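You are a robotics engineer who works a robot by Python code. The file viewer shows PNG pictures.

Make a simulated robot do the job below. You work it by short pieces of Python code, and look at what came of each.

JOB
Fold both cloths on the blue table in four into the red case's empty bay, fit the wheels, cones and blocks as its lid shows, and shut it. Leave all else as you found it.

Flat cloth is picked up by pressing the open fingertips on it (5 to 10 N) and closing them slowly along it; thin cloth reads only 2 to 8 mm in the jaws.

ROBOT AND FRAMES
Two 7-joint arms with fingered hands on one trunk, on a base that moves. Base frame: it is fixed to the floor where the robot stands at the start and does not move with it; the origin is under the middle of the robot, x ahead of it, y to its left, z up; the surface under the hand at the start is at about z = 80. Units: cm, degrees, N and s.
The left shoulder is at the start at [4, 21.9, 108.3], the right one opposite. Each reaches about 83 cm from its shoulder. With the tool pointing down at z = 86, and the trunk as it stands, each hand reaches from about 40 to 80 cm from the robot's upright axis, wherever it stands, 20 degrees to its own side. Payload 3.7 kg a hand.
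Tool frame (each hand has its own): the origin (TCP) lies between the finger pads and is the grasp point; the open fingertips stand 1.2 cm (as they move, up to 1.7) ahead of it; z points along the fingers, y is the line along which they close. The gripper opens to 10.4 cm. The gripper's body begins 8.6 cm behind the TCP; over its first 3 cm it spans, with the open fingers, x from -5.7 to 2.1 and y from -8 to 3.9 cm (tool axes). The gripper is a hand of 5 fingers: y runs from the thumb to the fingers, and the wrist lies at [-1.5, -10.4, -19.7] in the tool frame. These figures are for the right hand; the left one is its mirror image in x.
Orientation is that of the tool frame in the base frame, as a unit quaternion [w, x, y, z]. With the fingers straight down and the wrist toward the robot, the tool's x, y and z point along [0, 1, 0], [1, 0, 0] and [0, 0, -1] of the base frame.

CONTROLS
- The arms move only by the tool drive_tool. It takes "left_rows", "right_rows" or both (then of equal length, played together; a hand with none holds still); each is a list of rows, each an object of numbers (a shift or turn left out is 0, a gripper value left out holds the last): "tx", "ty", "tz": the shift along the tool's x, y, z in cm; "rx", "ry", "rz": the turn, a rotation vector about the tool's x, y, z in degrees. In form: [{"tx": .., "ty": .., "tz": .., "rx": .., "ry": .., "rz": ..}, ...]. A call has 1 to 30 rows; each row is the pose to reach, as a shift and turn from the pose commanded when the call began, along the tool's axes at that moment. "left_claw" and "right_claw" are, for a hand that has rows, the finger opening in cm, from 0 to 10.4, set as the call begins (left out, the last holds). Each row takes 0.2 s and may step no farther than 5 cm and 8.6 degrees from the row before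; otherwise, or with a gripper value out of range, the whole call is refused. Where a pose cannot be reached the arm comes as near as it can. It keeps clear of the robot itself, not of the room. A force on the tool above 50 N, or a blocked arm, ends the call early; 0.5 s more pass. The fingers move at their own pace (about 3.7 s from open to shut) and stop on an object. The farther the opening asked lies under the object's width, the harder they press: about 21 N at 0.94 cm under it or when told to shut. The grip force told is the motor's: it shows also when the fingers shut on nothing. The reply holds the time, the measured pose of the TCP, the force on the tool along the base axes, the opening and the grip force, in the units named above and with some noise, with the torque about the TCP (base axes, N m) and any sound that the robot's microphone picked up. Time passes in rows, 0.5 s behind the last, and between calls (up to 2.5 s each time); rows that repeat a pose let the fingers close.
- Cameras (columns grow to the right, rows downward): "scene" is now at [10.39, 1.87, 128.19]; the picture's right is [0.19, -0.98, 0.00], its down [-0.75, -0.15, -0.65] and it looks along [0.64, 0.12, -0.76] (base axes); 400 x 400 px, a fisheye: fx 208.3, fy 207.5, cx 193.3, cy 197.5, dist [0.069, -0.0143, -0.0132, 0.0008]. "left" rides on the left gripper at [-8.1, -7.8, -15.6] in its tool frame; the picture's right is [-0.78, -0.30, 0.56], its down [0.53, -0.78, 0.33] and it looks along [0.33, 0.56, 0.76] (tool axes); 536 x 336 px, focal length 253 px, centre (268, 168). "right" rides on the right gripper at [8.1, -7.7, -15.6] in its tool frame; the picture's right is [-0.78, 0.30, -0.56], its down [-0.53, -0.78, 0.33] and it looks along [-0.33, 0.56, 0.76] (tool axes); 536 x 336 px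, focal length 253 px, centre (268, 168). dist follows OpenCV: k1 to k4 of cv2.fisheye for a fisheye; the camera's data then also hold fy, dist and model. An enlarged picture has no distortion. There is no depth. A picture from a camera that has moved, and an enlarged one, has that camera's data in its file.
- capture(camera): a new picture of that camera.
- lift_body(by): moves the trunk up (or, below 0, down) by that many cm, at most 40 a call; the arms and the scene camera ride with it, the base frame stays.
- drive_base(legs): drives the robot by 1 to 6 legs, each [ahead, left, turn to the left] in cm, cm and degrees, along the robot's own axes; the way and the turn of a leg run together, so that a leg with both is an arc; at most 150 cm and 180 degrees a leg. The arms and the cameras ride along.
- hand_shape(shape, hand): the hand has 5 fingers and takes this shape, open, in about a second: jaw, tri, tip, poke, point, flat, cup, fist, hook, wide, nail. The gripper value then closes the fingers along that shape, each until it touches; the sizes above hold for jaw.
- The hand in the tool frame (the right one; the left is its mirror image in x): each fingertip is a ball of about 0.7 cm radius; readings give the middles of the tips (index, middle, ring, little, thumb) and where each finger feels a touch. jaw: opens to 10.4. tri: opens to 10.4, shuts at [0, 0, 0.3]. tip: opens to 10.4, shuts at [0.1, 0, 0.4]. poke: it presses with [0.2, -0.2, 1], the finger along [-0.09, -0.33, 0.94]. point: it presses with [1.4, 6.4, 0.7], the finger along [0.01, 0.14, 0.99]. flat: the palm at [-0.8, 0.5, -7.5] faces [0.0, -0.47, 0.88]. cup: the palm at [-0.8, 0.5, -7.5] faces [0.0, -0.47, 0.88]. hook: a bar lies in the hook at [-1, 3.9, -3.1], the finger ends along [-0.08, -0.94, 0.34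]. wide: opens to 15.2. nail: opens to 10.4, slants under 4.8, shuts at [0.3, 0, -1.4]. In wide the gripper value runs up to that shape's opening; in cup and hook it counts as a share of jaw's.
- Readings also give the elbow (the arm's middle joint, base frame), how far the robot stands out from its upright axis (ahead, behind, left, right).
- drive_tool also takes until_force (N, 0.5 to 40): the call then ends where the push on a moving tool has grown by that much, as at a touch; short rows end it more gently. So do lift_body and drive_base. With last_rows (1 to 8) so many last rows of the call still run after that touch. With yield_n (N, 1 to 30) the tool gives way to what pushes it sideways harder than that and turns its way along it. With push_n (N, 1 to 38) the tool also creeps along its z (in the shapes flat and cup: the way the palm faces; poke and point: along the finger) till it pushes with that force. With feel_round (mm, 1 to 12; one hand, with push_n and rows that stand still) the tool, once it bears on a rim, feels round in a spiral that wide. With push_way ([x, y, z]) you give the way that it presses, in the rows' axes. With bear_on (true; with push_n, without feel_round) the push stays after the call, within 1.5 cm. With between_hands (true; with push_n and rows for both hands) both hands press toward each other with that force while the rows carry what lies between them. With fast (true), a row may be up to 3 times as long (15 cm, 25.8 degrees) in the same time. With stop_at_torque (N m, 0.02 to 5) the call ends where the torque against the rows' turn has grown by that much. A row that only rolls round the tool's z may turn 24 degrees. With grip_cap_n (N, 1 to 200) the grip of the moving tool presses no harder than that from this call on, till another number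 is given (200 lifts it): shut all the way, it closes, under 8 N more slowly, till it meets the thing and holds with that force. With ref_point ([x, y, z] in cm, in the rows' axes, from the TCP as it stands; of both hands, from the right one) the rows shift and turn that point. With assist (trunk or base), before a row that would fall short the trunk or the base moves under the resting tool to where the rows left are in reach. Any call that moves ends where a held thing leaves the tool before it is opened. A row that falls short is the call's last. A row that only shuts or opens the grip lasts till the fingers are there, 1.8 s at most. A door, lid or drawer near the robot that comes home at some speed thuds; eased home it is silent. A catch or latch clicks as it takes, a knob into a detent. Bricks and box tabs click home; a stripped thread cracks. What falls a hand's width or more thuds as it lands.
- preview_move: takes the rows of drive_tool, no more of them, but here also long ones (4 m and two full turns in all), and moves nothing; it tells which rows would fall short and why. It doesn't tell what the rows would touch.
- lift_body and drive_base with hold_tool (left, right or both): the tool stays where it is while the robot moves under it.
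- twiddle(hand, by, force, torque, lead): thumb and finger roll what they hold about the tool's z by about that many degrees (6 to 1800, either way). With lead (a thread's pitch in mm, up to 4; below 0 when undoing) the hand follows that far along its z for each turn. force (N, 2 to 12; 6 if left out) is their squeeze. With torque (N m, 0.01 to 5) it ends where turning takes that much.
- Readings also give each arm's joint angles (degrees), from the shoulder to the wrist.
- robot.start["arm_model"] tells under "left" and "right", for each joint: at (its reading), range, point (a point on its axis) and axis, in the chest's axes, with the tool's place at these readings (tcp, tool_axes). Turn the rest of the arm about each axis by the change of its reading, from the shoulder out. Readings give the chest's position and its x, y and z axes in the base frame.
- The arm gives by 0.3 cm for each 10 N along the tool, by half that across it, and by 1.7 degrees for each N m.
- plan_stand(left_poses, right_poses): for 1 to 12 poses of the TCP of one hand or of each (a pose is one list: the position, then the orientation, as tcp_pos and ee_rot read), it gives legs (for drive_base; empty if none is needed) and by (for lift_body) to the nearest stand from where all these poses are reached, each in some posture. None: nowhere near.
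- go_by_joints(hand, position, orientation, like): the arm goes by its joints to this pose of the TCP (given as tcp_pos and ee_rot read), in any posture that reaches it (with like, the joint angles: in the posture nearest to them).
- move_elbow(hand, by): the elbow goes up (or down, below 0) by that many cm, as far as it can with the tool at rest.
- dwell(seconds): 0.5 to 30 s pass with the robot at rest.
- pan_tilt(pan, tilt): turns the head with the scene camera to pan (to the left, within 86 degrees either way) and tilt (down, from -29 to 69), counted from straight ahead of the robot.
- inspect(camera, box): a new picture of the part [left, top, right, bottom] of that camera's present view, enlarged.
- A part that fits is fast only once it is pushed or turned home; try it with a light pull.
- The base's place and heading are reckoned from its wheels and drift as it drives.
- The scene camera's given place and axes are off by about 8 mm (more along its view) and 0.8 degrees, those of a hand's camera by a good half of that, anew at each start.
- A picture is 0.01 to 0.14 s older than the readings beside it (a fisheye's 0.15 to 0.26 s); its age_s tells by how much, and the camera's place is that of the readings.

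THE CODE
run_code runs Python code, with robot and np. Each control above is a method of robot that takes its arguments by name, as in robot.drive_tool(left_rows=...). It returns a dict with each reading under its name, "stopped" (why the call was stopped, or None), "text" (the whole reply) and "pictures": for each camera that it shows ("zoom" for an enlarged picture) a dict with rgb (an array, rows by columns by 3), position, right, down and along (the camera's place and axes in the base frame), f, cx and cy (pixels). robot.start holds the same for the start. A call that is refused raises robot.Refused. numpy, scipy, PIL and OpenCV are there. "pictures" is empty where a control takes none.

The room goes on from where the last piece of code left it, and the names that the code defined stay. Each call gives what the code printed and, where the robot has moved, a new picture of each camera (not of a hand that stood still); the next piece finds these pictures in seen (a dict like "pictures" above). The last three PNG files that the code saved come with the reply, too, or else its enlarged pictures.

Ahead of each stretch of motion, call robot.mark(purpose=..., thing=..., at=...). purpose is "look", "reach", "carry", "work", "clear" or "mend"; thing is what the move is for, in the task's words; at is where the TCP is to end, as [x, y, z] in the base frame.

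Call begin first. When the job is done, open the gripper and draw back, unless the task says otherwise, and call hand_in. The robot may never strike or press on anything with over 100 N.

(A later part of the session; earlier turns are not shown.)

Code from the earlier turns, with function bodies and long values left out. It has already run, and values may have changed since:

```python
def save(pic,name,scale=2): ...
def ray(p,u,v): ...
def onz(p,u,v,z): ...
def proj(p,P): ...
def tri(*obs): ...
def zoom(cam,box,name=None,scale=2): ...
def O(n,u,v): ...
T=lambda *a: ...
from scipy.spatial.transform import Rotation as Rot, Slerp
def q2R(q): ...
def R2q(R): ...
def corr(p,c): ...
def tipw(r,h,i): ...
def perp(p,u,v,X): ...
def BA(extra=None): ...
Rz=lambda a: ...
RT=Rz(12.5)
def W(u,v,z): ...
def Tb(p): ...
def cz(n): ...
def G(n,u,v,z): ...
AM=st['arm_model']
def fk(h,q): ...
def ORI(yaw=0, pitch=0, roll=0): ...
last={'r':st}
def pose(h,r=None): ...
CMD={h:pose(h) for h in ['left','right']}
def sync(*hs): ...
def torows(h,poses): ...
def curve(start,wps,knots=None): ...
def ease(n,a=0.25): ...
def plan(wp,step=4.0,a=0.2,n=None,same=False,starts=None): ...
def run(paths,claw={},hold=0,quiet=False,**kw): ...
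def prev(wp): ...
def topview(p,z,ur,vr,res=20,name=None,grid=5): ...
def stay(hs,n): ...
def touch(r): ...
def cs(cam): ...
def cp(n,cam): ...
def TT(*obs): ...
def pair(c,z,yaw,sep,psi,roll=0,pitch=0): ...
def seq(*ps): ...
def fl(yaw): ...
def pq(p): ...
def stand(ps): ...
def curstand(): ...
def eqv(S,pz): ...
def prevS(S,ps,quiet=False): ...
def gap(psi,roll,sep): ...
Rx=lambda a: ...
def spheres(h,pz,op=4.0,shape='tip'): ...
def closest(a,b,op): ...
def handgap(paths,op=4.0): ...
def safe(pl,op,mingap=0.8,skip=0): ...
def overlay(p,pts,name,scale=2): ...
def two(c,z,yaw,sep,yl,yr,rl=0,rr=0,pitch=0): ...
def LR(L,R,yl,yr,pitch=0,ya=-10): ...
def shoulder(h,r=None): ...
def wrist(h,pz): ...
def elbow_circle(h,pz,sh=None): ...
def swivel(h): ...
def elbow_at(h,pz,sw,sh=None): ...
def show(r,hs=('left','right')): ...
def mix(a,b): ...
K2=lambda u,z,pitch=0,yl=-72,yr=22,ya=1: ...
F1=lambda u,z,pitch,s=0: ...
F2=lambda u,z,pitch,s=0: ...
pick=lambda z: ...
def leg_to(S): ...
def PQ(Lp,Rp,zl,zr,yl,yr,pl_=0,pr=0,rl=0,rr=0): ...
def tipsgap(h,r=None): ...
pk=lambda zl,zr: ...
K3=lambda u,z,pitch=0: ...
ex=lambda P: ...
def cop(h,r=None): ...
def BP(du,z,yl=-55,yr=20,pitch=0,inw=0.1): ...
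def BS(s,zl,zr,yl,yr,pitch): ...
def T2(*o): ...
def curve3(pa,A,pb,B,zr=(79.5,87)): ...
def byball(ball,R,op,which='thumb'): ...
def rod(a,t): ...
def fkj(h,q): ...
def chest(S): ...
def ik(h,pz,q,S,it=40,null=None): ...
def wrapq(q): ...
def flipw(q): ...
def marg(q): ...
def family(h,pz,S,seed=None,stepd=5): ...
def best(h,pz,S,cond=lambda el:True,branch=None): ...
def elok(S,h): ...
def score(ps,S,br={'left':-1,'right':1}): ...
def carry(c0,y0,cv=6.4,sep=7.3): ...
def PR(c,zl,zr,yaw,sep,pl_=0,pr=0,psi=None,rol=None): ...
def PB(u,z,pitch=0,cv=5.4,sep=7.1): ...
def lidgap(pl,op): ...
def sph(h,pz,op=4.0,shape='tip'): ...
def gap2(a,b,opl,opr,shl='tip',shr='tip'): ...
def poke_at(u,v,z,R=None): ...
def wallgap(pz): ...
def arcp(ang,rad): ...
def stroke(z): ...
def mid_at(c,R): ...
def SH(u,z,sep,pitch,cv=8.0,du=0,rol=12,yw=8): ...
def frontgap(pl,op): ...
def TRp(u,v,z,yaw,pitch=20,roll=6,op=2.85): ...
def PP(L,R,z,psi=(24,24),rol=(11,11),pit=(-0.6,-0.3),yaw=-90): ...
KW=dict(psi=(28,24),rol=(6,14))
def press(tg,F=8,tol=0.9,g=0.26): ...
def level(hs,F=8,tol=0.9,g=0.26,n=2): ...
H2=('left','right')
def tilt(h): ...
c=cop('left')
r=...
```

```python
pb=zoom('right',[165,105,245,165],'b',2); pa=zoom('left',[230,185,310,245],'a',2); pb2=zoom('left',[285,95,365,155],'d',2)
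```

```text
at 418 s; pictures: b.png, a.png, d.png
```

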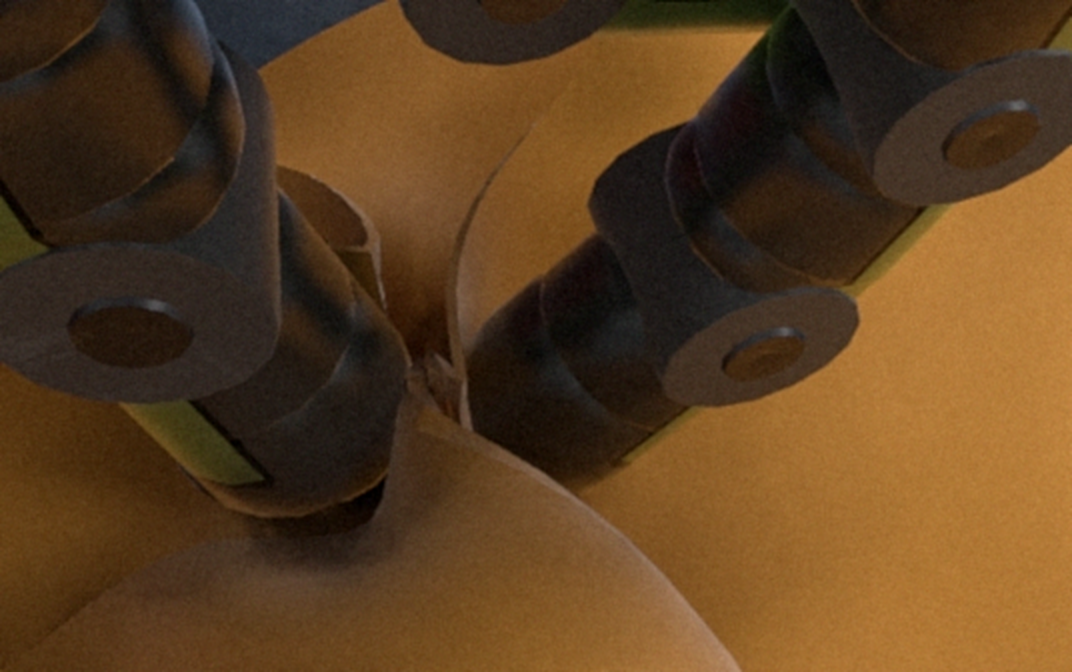

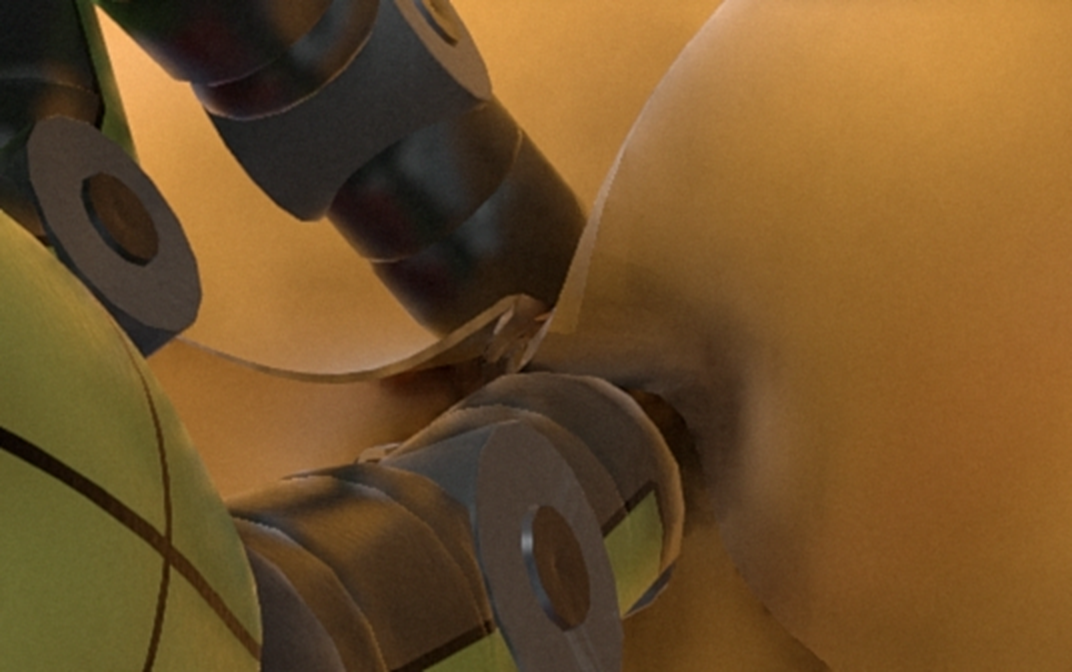

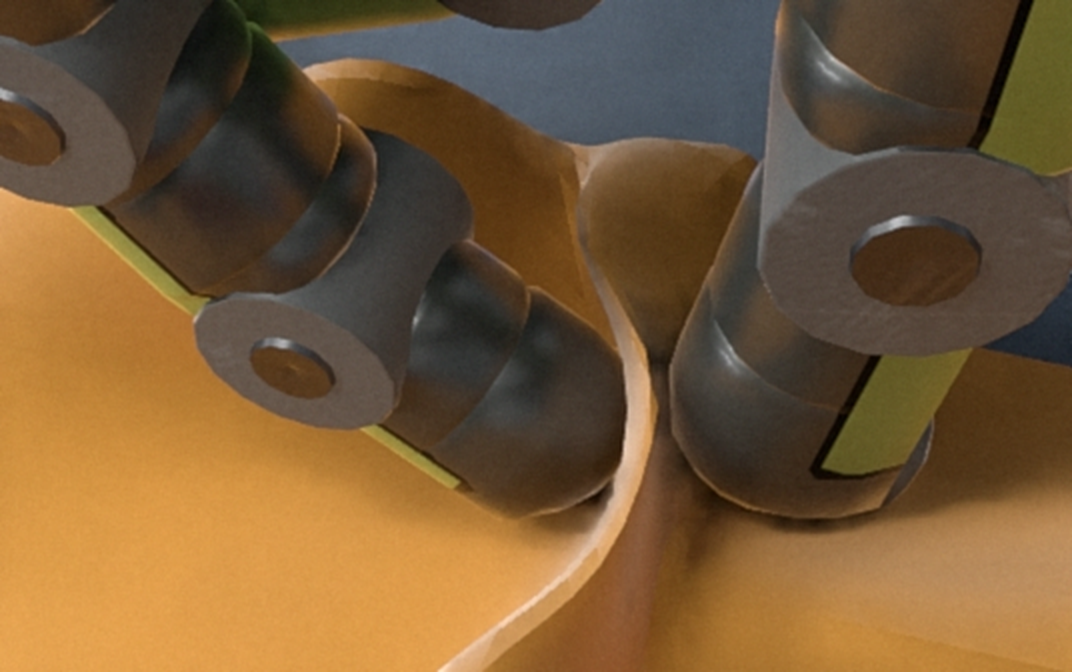

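```python
r=run(stay(H2,4),claw={'left':0,'right':0},push_n=7,grip_cap_n=14)
print([tipsgap(h) for h in H2],[r[h+'_fingertips'][0::4] for h in H2])
pb=zoom('right',[165,105,245,165],'b',2); pa=zoom('left',[230,185,310,245],'a',2); pb2=zoom('left',[285,95,365,155],'d',2)
```

```text
t 419.6 stopped None []
  left T [57.49  5.55 81.3 ] F [-0.54 -0.6   6.8 ] open 0.72 grip 14.2 q [66.1, 20.1, -68.5, 82.2, 102.1, -86.7, -61.9] elb [46.32 35.2  97.11]
  right T [49.47  5.74 80.81] F [0.41 0.01 6.9 ] open 1.01 grip 13.5 q [88.8, -5.7, -106.8, 111.3, -104.3, 113.4, 12.3] elb [ 52.68 -12.39 107.5 ]
[1.43, 1.54] [[[-0.21, 0.51, 0.24], [-0.04, -0.91, 0.25]], [[0.2, 0.7, 0.19], [0.1, -0.83, 0.1]]]
at 420 s; pictures: scene, left, b.png, a.png, d.png
```

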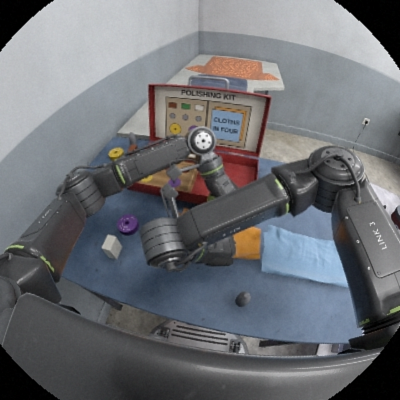

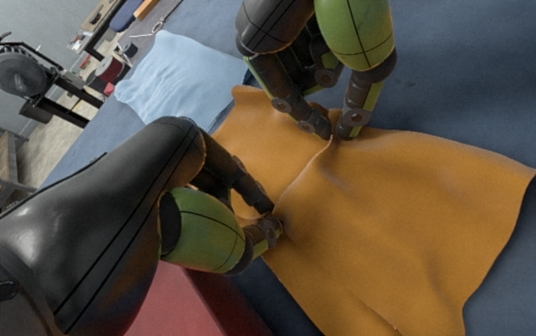

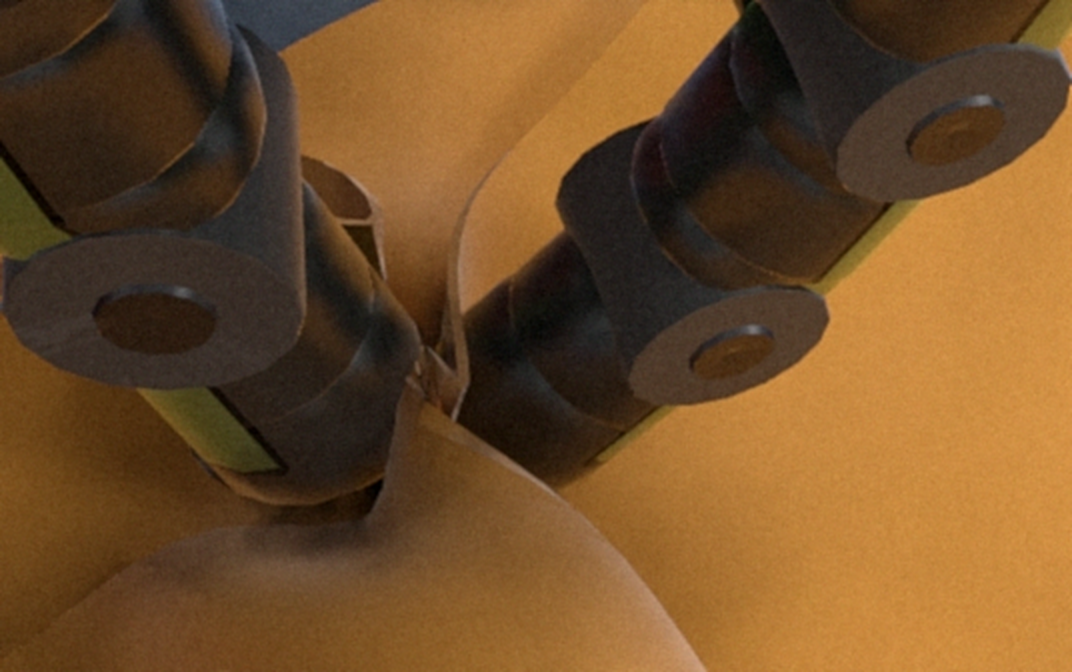

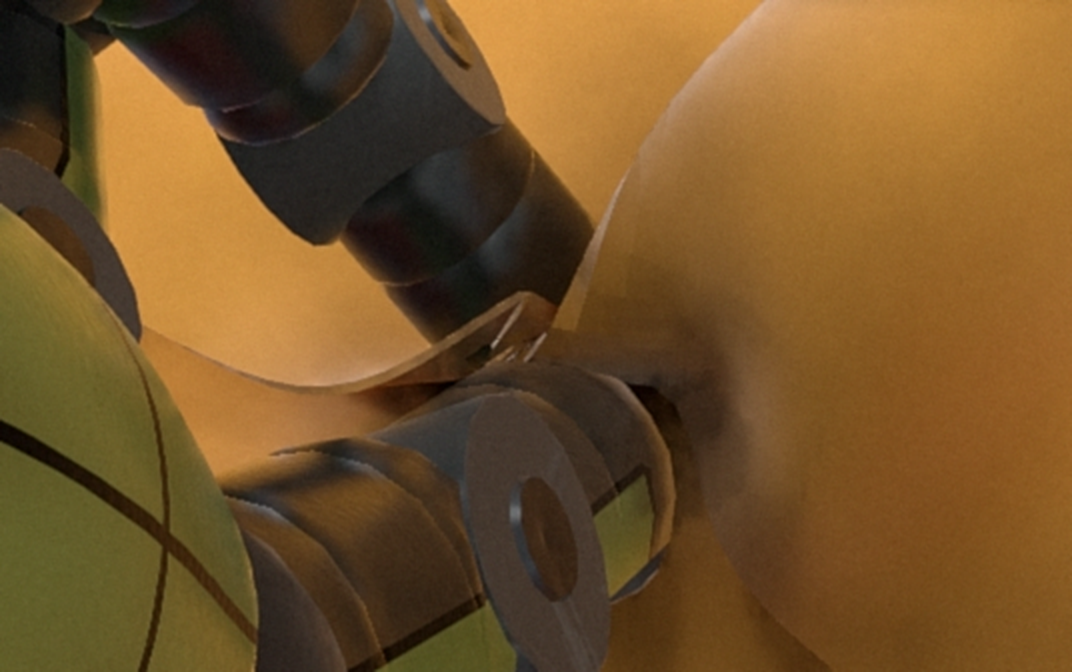

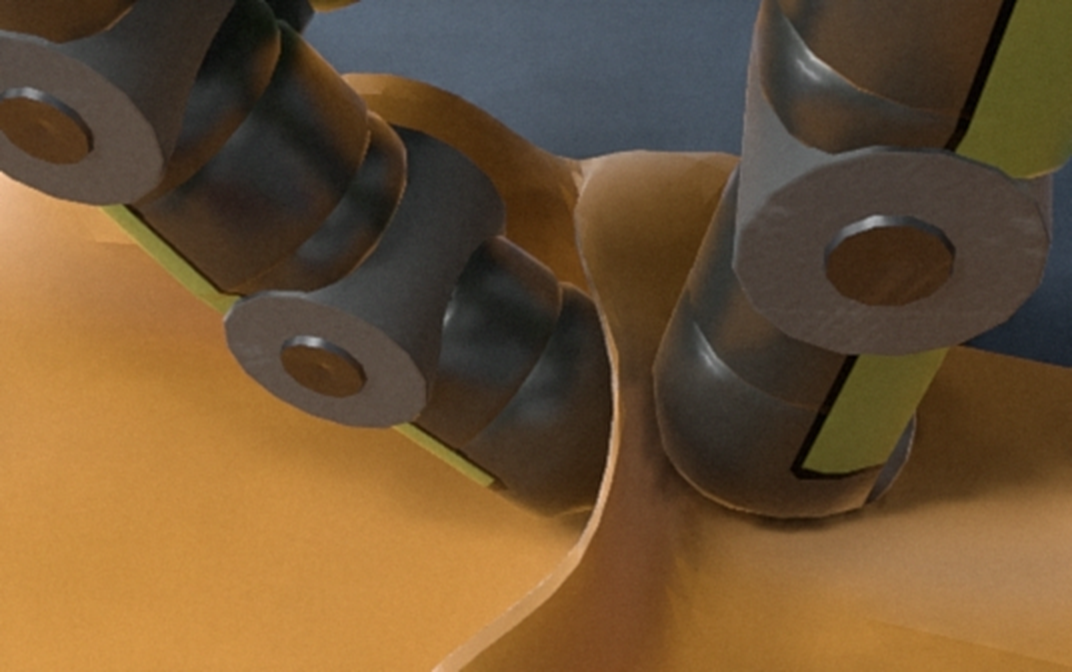

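```python
P0={h:pose(h) for h in H2}
pl=plan({h:[(P0[h][0]+[0,0,6.0],P0[h][1])] for h in H2},step=1.3)
robot.mark(purpose='carry',thing='orange cloth',at=pl['left'][-1][0].round(1).tolist())
r=run(pl); print([tipsgap(h) for h in H2])
pa=zoom('left',[150,60,500,336],'a',2); pb=zoom('right',[0,60,350,336],'b',2); pc=zoom('scene',[130,170,290,330],'c',2)
```

```text
t 421.3 stopped None []
  left T [57.51  5.56 86.94] F [ 0.35 -0.28 -0.1 ] open 0.7 grip 13.6 q [71.3, 20.1, -66.2, 84.5, 105.9, -90.4, -56.8] elb [47.24 35.3  99.8 ]
  right T [49.52  5.65 86.52] F [ 0.35 -0.28  0.5 ] open 0.9 grip 6.0 q [96.5, -4.8, -100.7, 113.9, -95.8, 115.5, 11.6] elb [ 52.63 -12.9  112.  ]
[1.43, 1.41]
at 421 s; pictures: scene, right, left, a.png, b.png, c.png
```

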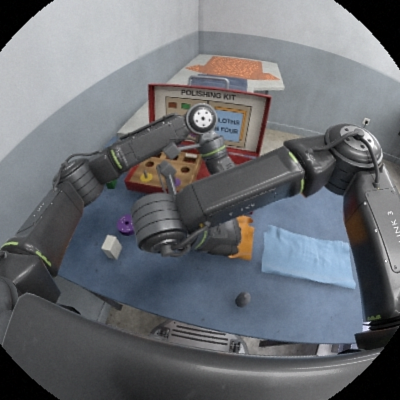

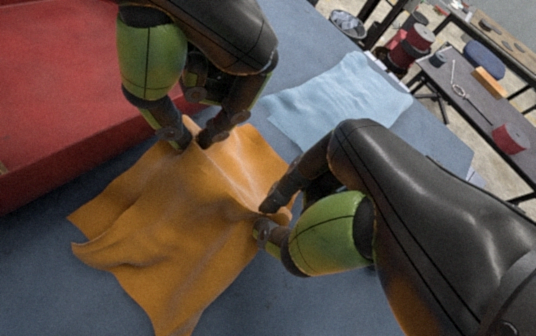

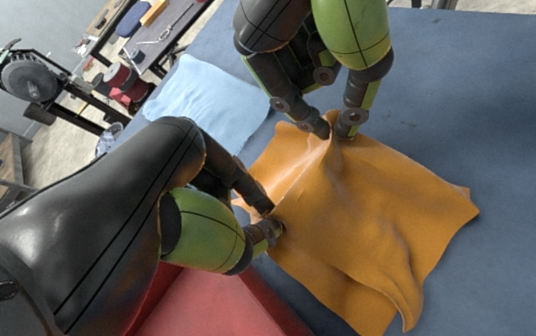

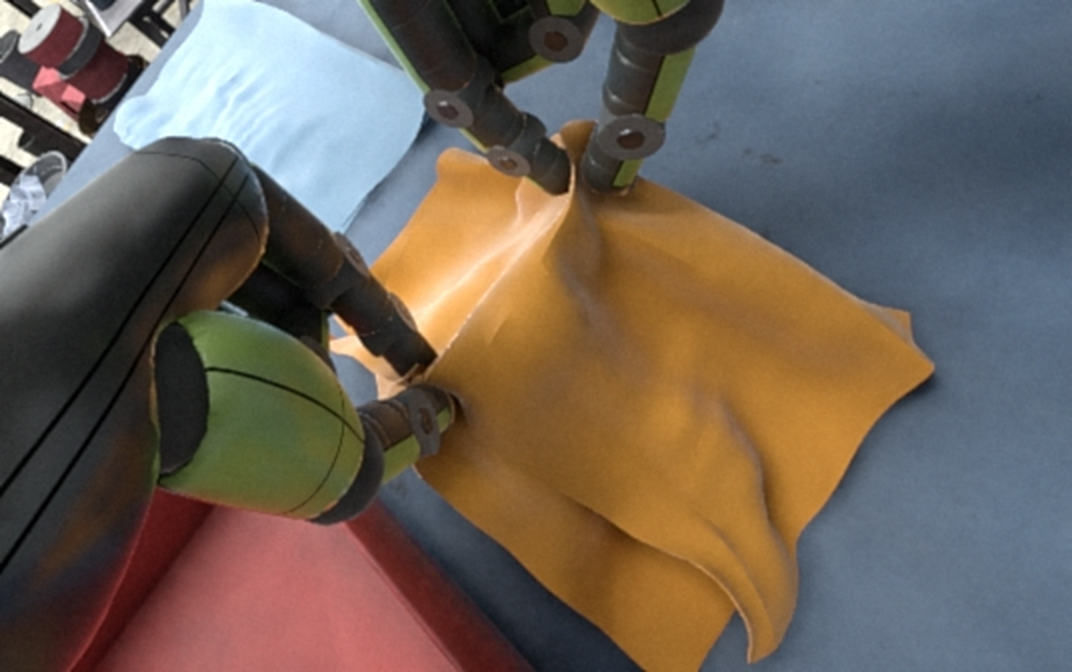

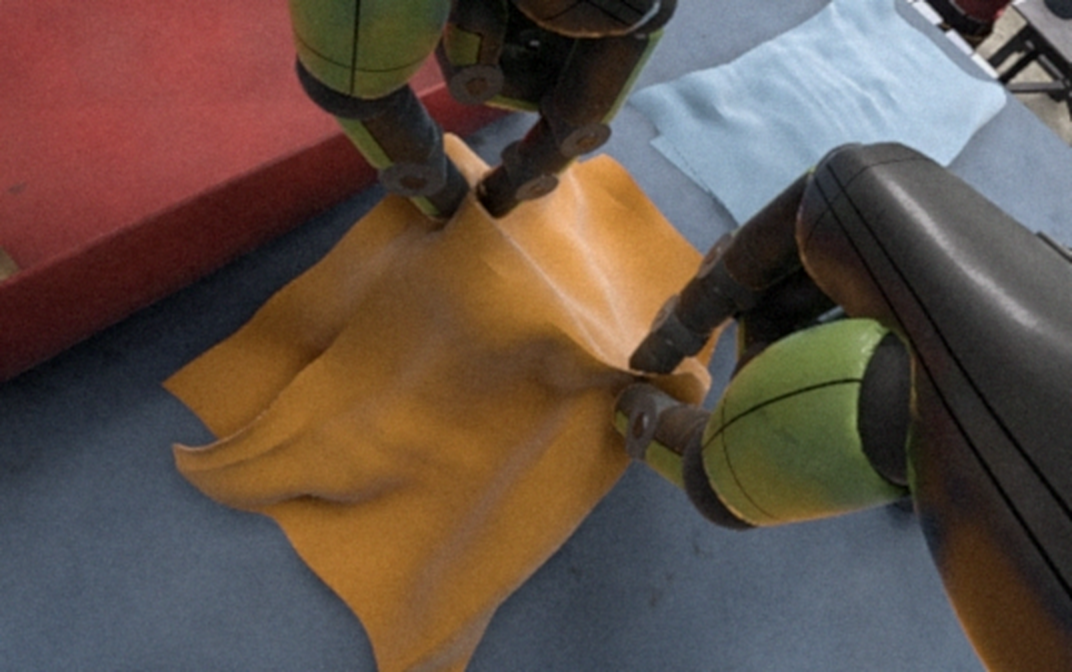

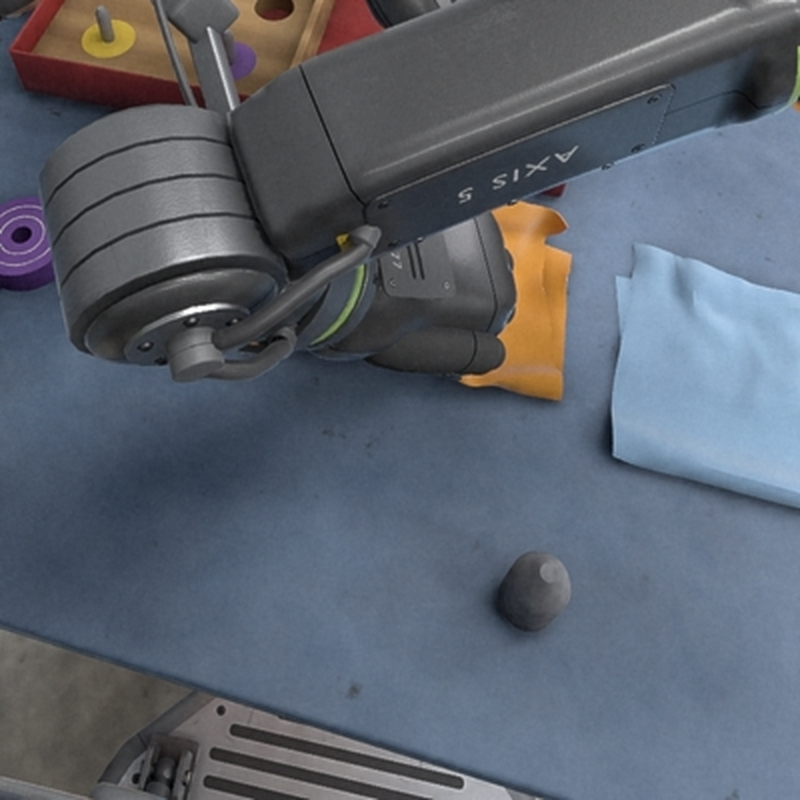

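```python
def PG(u,v,z,yaw,pitch=0,sep=8.0,psi=(27,25),rol=(10,11)):
    f,l=fl(yaw); c=np.array([u,v],float)
    p=PP(c+l*sep/2,c-l*sep/2,z,psi,rol,(0,0),yaw); p['right']=(p['right'][0]-[0,0,0.35],p['right'][1])
    Rp=RT@Rz(yaw)@Rot.from_euler('y',-pitch,degrees=True).as_matrix()@Rz(-yaw)@RT.T
    return {h:(p[h][0],Rp@p[h][1]) for h in p}
wp=seq(PG(53.5,5.6,91.0,-88,0,8.05,(28,24),(6.5,14)),PG(53.8,5.6,94.6,-68,0,8.1,(28,24),(7.5,13.5)),PG(54.8,5.7,95.2,-32,0,8.1,(27,25),(9,12)),PG(57.0,5.8,94.5,0,0,8.1))
pl=plan(wp,step=2.0,same=True); print(len(pl['left']))
if safe(pl,0):
    robot.mark(purpose='carry',thing='orange cloth',at=pl['left'][-1][0].round(1).tolist())
    r=run(pl,grip_cap_n=16); print([tipsgap(h) for h in H2])
pa=zoom('left',[150,60,500,336],'a',2); pb=zoom('right',[0,60,350,336],'b',2); pc=zoom('scene',[150,140,290,280],'c',2)
```

```text
17
gap [1.6 1.6 1.6 1.7 1.7 1.8 1.7 1.7 1.7 1.7 1.7 1.6 1.6 1.6 1.6 1.6 1.7]
every row is in reach
t 425.3 stopped None []
  left T [57.03  9.81 94.15] F [ 0.26 -0.67 -0.2 ] open 0.17 grip 16.3 q [77.4, 41.7, -65.5, 125.1, 68.5, -77.9, 52.8] elb [ 41.93  45.49 104.2 ]
  right T [57.09  1.63 93.82] F [ 0.17 -0.14  0.7 ] open 0.87 grip 7.1 q [110.4, 39.5, -103.3, 127.6, -111.6, 58.2, -99.4] elb [ 47.11 -36.54 117.3 ]
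[1.48, 1.41]
at 426 s; pictures: scene, right, left, a.png, b.png, c.png
```

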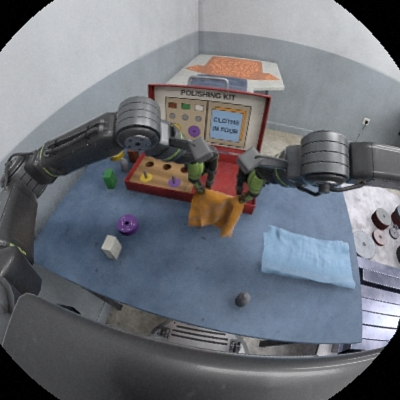

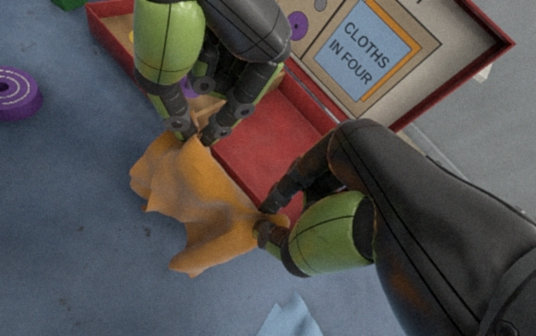

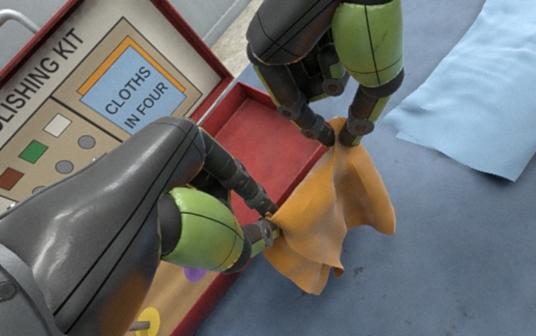

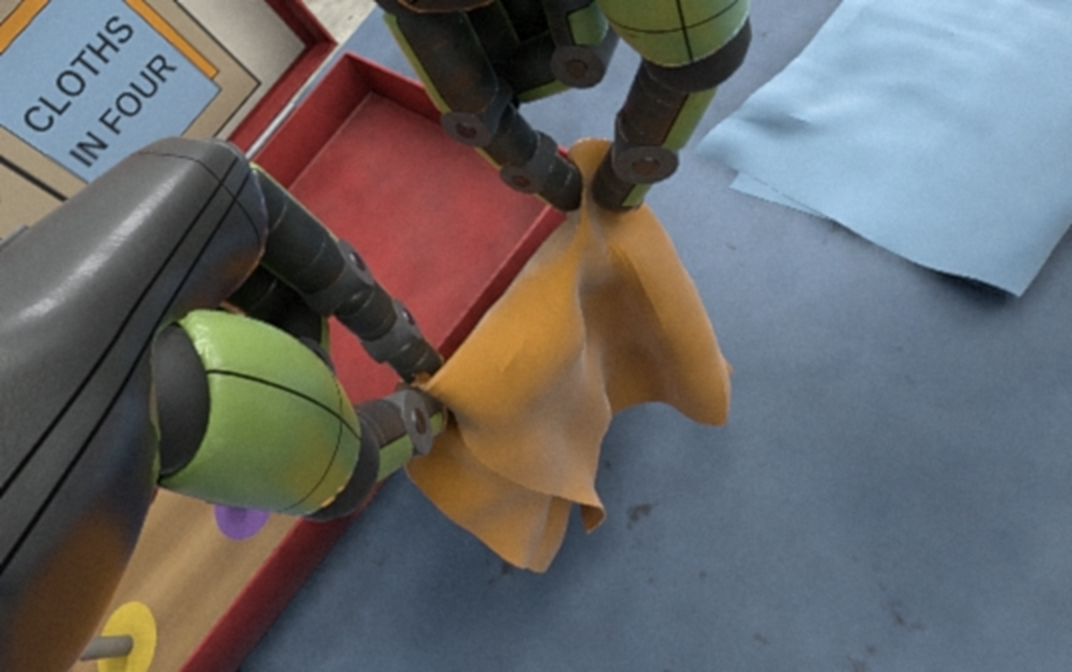

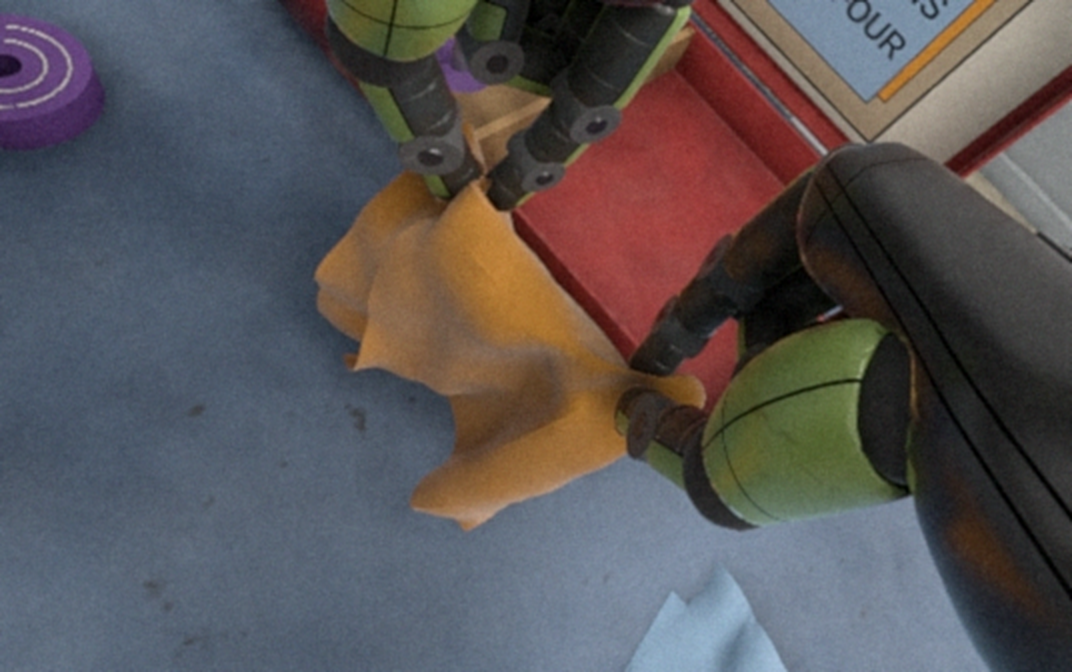

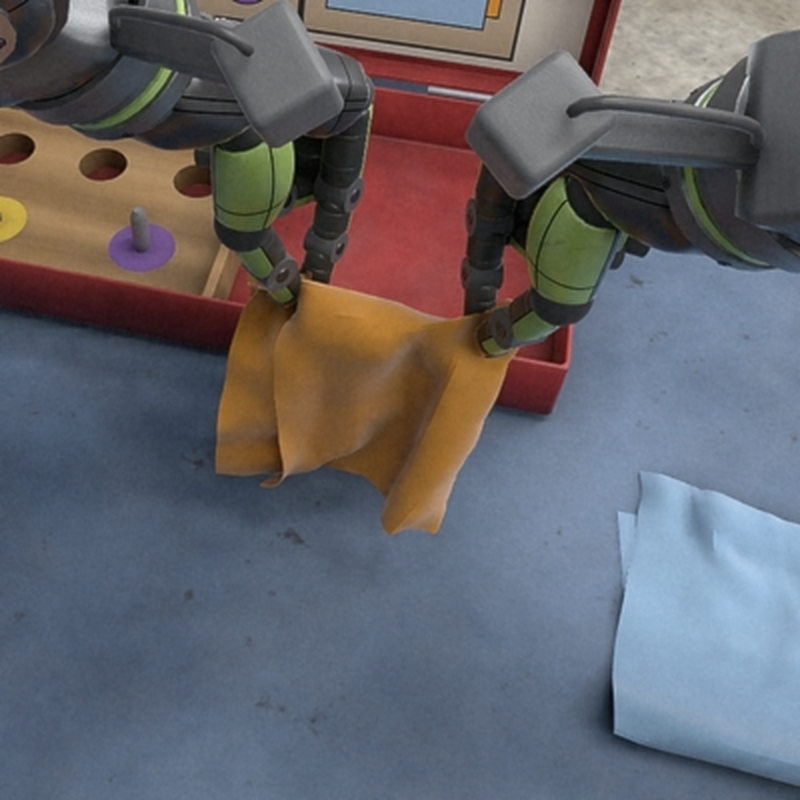

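```python
print('inner corner',T2(('a',542,572),('b',316,278),('c',218,472)))
print('outer corner',T2(('a',590,530),('b',346,360),('c',263,485)))
print('fold corner',T2(('a',722,426),('b',412,503),('c',388,532)),T2(('a',731,372),('b',467,530),('c',438,531)))
print('ridge R end',T2(('a',590,140),('b',702,385)))
print(r['left_fingertips'][0::4],r['right_fingertips'][0::4])
wp=seq(PG(62.0,5.8,93.3,0,0,8.5),PG(66.5,5.8,90.5,0,-2,8.6),PG(71.0,5.8,86.3,0,-5,8.6),PG(74.5,5.8,83.8,0,-7,8.6),PG(77,5.8,83.0,0,-7,8.6))
pl=plan(wp,step=1.6,same=True); print(len(pl['left']),lidgap(pl,0),lidgap(pl,2.5)); safe(pl,0)
def raillgap(pl,op):
    # clearance to the case's walls and divider (top z 84.35)
    g=[]
    for h in pl:
        for pz in pl[h]:
            C_,rr=spheres(h,pz,op); T_=C_@RT
            for lo,hi in (((63.0,-3.3,80),(63.4,35.9,84.35)),((82.8,-3.3,80),(83.2,35.9,84.35)),((63,-3.3,80),(83.2,-2.9,84.35)),((63,35.5,80),(83.2,35.9,84.35)),((63,15.6,80),(83.2,16.3,84.15))):
                g.append((np.linalg.norm(np.maximum(np.maximum(np.array(lo)-T_,T_-np.array(hi)),0),axis=1)-rr).min())
    return round(float(min(g)),1)
print(raillgap(pl,0),raillgap(pl,2.5))
```

```text
inner corner (array([53.45, 13.02, 83.92]), [0.33, 0.94, 0.62])
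outer corner (array([52.98, 10.36, 83.47]), [0.21, 0.16, 0.05])
fold corner (array([51.36,  4.16, 84.54]), [0.22, 0.15, 0.09]) (array([52.31,  2.02, 83.89]), [0.27, 0.11, 0.18])
ridge R end (array([57.7 ,  0.78, 94.5 ]), [0.29, 0.29])
[[-0.26, 0.54, 0.38], [0.26, -0.84, 0.22]] [[0.16, 0.63, 0.28], [0.11, -0.78, 0.25]]
19 1.8 1.8
gap [1.7 1.7 1.8 2.  2.  2.1 2.1 2.2 2.2 2.2 2.2 2.2 2.2 2.2 2.2 2.2 2.2 2.2 2.2]
every row is in reach
1.4 1.4
at 426 s; pictures: scene
```

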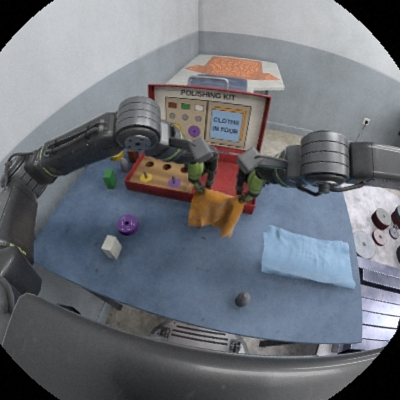

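```python
wp=seq(PG(62.0,5.6,93.0,0,0,8.5),PG(66.8,5.4,90.2,0,-2,8.6),PG(71.3,5.4,86.4,0,-5,8.6),PG(74.7,5.4,84.0,0,-7,8.6),PG(77,5.4,83.1,0,-7,8.6))
pl=plan(wp,step=1.6,same=True)
if safe(pl,0) and raillgap(pl,0)>0.8 and lidgap(pl,0)>1:
    robot.mark(purpose='carry',thing='orange cloth',at=pl['left'][-1][0].round(1).tolist())
    r=run(pl); print([tipsgap(h) for h in H2])
pa=zoom('left',[150,60,536,336],'a',2); pb=zoom('right',[0,60,386,336],'b',2); pc=zoom('scene',[170,130,280,240],'c',2)
```

```text
gap [1.7 1.7 1.8 1.9 2.  2.1 2.1 2.2 2.2 2.2 2.2 2.2 2.2 2.2 2.2 2.2 2.2 2.2 2.2]
every row is in reach
t 429.9 stopped None []
  left T [77.04  9.63 82.84] F [ 0.15 -3.    0.7 ] open 0.17 grip 16.1 q [73.2, 19.3, -69.6, 64.4, 74.8, -63.3, 14.0] elb [ 47.67  34.9  100.7 ]
  right T [77.06  1.04 82.4 ] F [0.29 1.78 1.4 ] open 0.61 grip 16.5 q [90.6, 24.6, -103.8, 71.7, -88.6, 43.8, -147.7] elb [ 52.08 -28.96 108.7 ]
[1.48, 1.45]
at 430 s; pictures: scene, right, left, a.png, b.png, c.png
```

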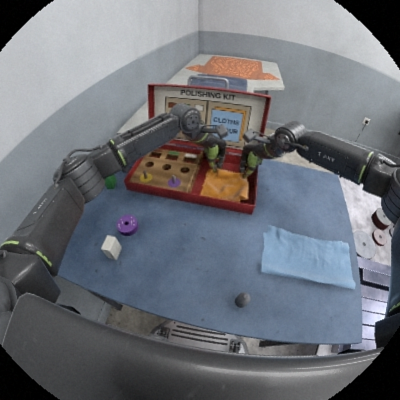

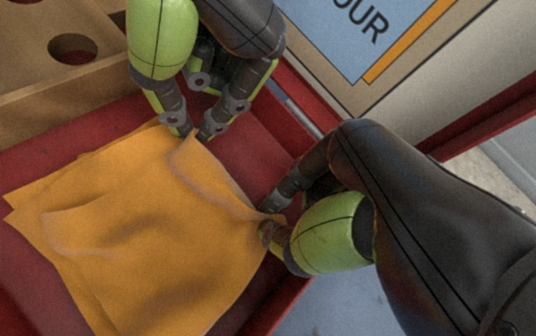

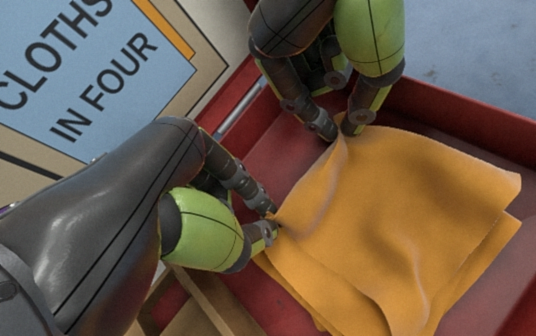

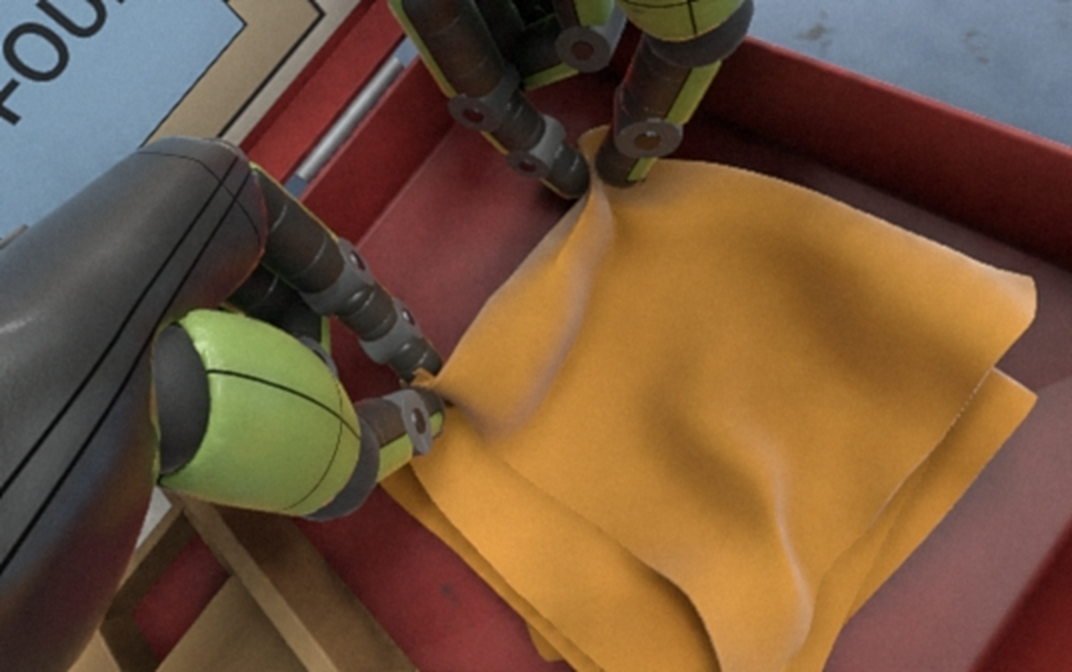

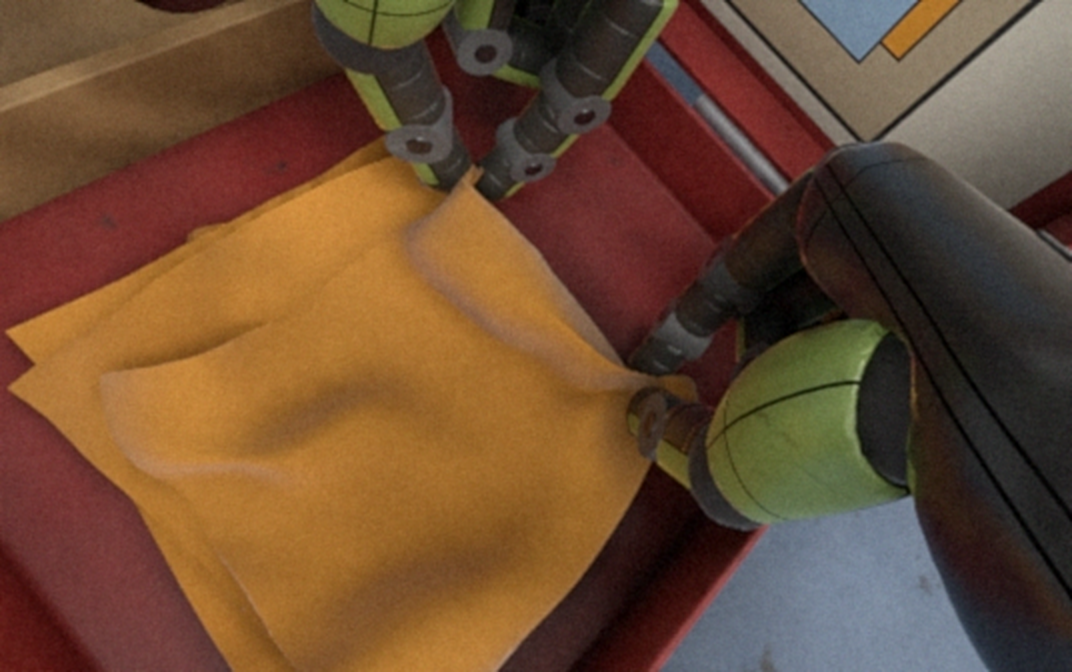

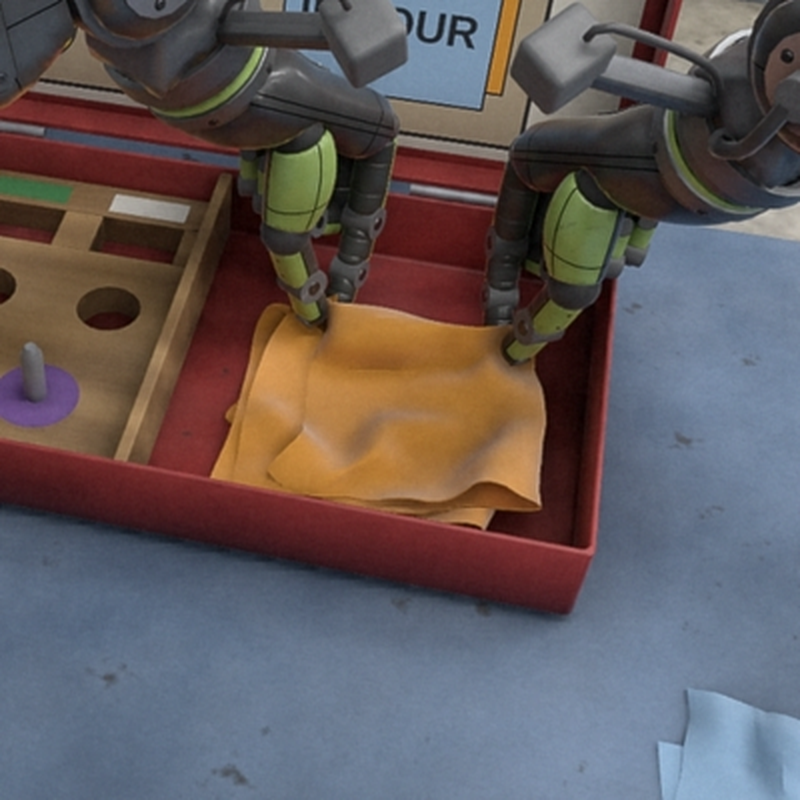

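```python
print('low corner',T2(('a',535,655),('b',188,235),('c',226,415)))
print('top corner',T2(('b',100,375),('c',269,474)))
print('inner',G('b',8,332,81),G('b',10,388,81))
print('fold ends',T2(('a',1035,285),('c',541,508)),T2(('a',1037,397),('c',487,530)))
B=topview(cz('b'),81.1,(61,85),(-5,19),res=32,name='tb',grid=2)
A=topview(cz('a'),81.1,(61,85),(-5,19),res=32,name='ta',grid=2)
```

```text
low corner (array([70.33, 13.14, 80.51]), [0.03, 0.05, 0.08])
top corner (array([66.91, 10.49, 81.06]), [0.18, 0.18])
inner [66.07 12.83 81.  ] [65.47 11.55 81.  ]
fold ends (array([66.68, -1.35, 82.41]), [0.04, 0.04]) (array([65.39,  0.7 , 81.82]), [0.01, 0.01])
at 430 s; pictures: tb.png, ta.png
```

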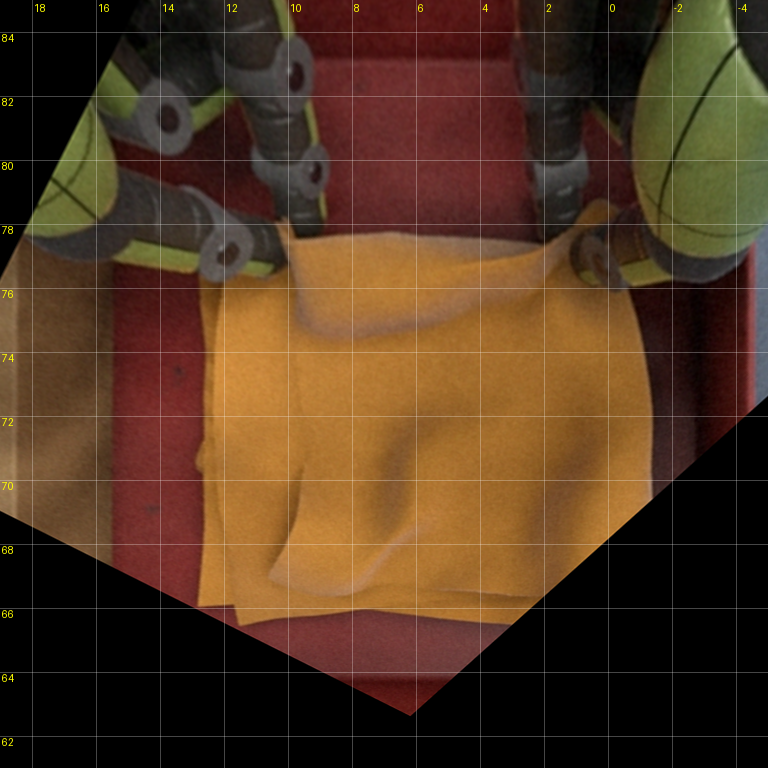

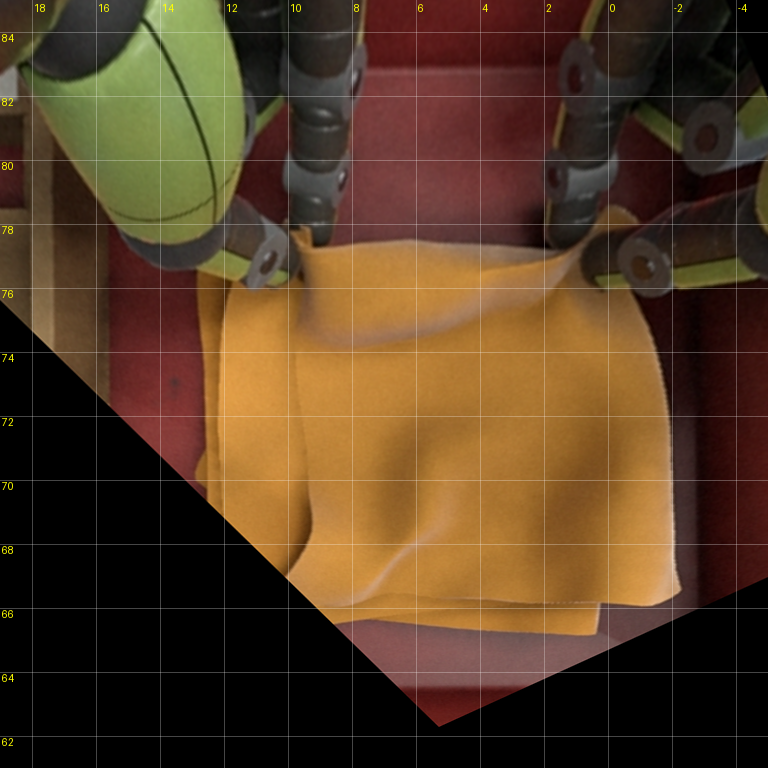

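```python
bp=[PP((56.2,-20.5),(49.6,-20.5),81.3,**KW),PP((56.2,-20.5),(47.2,-20.5),81.3,**KW),PG(52,-20,92,-88,0,9,(28,24),(6.5,14)),PG(54,-8,95,-40,0,9),PG(57,5.5,94.5,0,0,9),PG(77,5.4,83.5,0,-7,9)]
for S in [curstand()[:3],(16.4,2.2,-4),(16.4,2.2,-10),(17,-2,-2),(17,-4,0),(16,-4,-4),(18,-4,-4),(18,-6,0)]:
    S=np.array(list(S)+[108.8]); print(S[:3],[score(p,S) for p in bp])
print([gap2(p['left'],p['right'],4.2,4.2) for p in bp[:2]])
print(last['r']['stands out'])
```

```text
[16.36  2.17  3.8 ] [[-2, -4], [-2, -8], [1, -12], [43, -7], [19, 16], [44, 24]]
[16.4  2.2 -4. ] [[11, 2], [11, -3], [14, -6], [37, -1], [13, 23], [57, 15]]
[ 16.4   2.2 -10. ] [[21, 6], [21, 2], [23, -1], [32, 4], [8, 28], [61, 7]]
[17. -2. -2.] [[18, 2], [18, -2], [20, -5], [34, 0], [12, 24], [60, 22]]
[17. -4.  0.] [[19, 3], [19, -1], [21, -4], [34, 0], [14, 25], [59, 25]]
[16. -4. -4.] [[24, 7], [24, 3], [26, 0], [33, 5], [13, 30], [60, 16]]
[18. -4. -4.] [[25, 4], [25, 0], [28, -3], [28, 2], [9, 26], [59, 23]]
[18. -6.  0.] [[23, 4], [23, 0], [26, -3], [31, 1], [12, 25], [60, 29]]
[(0.0, (0, 0)), (2.3, (0, 0))]
[68.0, 38.0, 38.0, 41.0]
at 430 s; pictures: none, as the robot has not moved
```

```python
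bp=[PP((56.2,-20.5),(47.2,-20.5),81.3,**KW),PP((57.5,-20.5),(49.6,-20.5),81.3,**KW),PG(52,-20,94,-80,0,9,(28,24),(6.5,14))]
for S in [(16.4,2.2,-16),(16.4,2.2,-22),(16.4,2.2,-28),(16.4,2.2,-35),(14,0,-20),(14,-3,-15)]:
    S=np.array(list(S)+[108.8]); print(S[:3],[score(p,S) for p in bp],best('right',bp[0]['right'],S,elok(S,'right'),1),best('left',bp[0]['left'],S,elok(S,'left'),-1))
print([AM['right']['range']])
```

```text
[ 16.4   2.2 -16. ] [[30, 6], [29, 11], [36, 1]] (6, [120, 9, -141, 138, -119, 75, 6], [40.0, -31.0, 123.0]) (30, [80, 7, -90, 70, 111, -62, -46], [57.0, 15.0, 103.0])
[ 16.4   2.2 -22. ] [[39, 10], [38, 15], [45, 5]] (10, [118, 7, -136, 134, -119, 76, -1], [37.0, -33.0, 122.0]) (39, [79, 16, -88, 77, 107, -61, -40], [59.0, 16.0, 103.0])
[ 16.4   2.2 -28. ] [[48, 14], [47, 19], [51, 10]] (14, [115, 5, -131, 130, -120, 77, -7], [35.0, -34.0, 121.0]) (48, [80, 25, -91, 84, 108, -57, -37], [61.0, 16.0, 104.0])
[ 16.4   2.2 -35. ] [[52, 19], [55, 24], [44, 15]] (19, [112, 2, -127, 125, -121, 77, -14], [32.0, -35.0, 120.0]) (52, [81, 35, -93, 92, 107, -53, -33], [64.0, 16.0, 105.0])
[ 14.   0. -20.] [[39, 15], [38, 20], [45, 10]] (15, [114, 7, -132, 129, -116, 79, -4], [37.0, -35.0, 121.0]) (39, [80, 16, -89, 74, 111, -63, -47], [56.0, 15.0, 103.0])
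[ 14.  -3. -15.] [[37, 13], [36, 18], [43, 8]] (13, [117, 2, -134, 131, -111, 77, 4], [40.0, -33.0, 122.0]) (37, [80, 14, -90, 73, 113, -64, -50], [55.0, 14.0, 104.0])
[[[-66.0, 170.0], [-23.0, 147.0], [-147.0, 147.0], [2.0, 144.0], [-164.0, 164.0], [-115.0, 115.0], [-172.0, 172.0]]]
at 430 s; pictures: none, as the robot has not moved
```

```python
a=plan(seq(PG(77.5,5.4,82.95,0,-5,8.3),PG(78.2,5.4,82.95,0,0,8.2)),n=5,a=0.1,same=True)
b=plan(seq(PG(78.4,5.4,84.8,0,4,8.2),PG(76.3,5.4,88.5,0,4,8.4),PG(72,5.2,91.5,-4,2,8.8)),step=1.8,a=0.15,same=True,starts={h:a[h][-1] for h in a})
pl={h:a[h]+b[h] for h in a}; print(len(pl['left']),lidgap(pl,2.2),raillgap(pl,2.2))
if safe(pl,2.2) and lidgap(pl,2.2)>1 and raillgap(pl,2.2)>0.7:
    robot.mark(purpose='clear',thing='orange cloth',at=pl['left'][-1][0].round(1).tolist())
    r=run(pl,claw={'left':2.2,'right':2.2},grip_cap_n=200)
pa=zoom('left',[150,60,536,336],'a',2); pb=zoom('right',[0,60,386,336],'b',2); pc=zoom('scene',[170,130,280,240],'c',2)
```

```text
14 1.2 1.5
gap [2.  1.8 1.7 1.7 1.8 1.8 1.8 1.8 1.9 2.  2.1 2.2 2.3 2.4]
every row is in reach
t 433.3 stopped None []
  left T [72.35  9.59 91.19] F [ 0.44 -0.3   0.1 ] open 2.29 grip 0.1 q [76.9, 29.9, -67.9, 89.1, 71.2, -65.6, 24.2] elb [ 45.8   40.25 103.08]
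  right T [71.81  0.69 90.8 ] F [ 0.49 -0.11  0.1 ] open 2.2 grip 0.1 q [103.8, 33.4, -106.8, 98.4, -107.6, 47.7, -118.5] elb [ 49.62 -33.53 114.79]
at 433 s; pictures: scene, right, left, a.png, b.png, c.png
```

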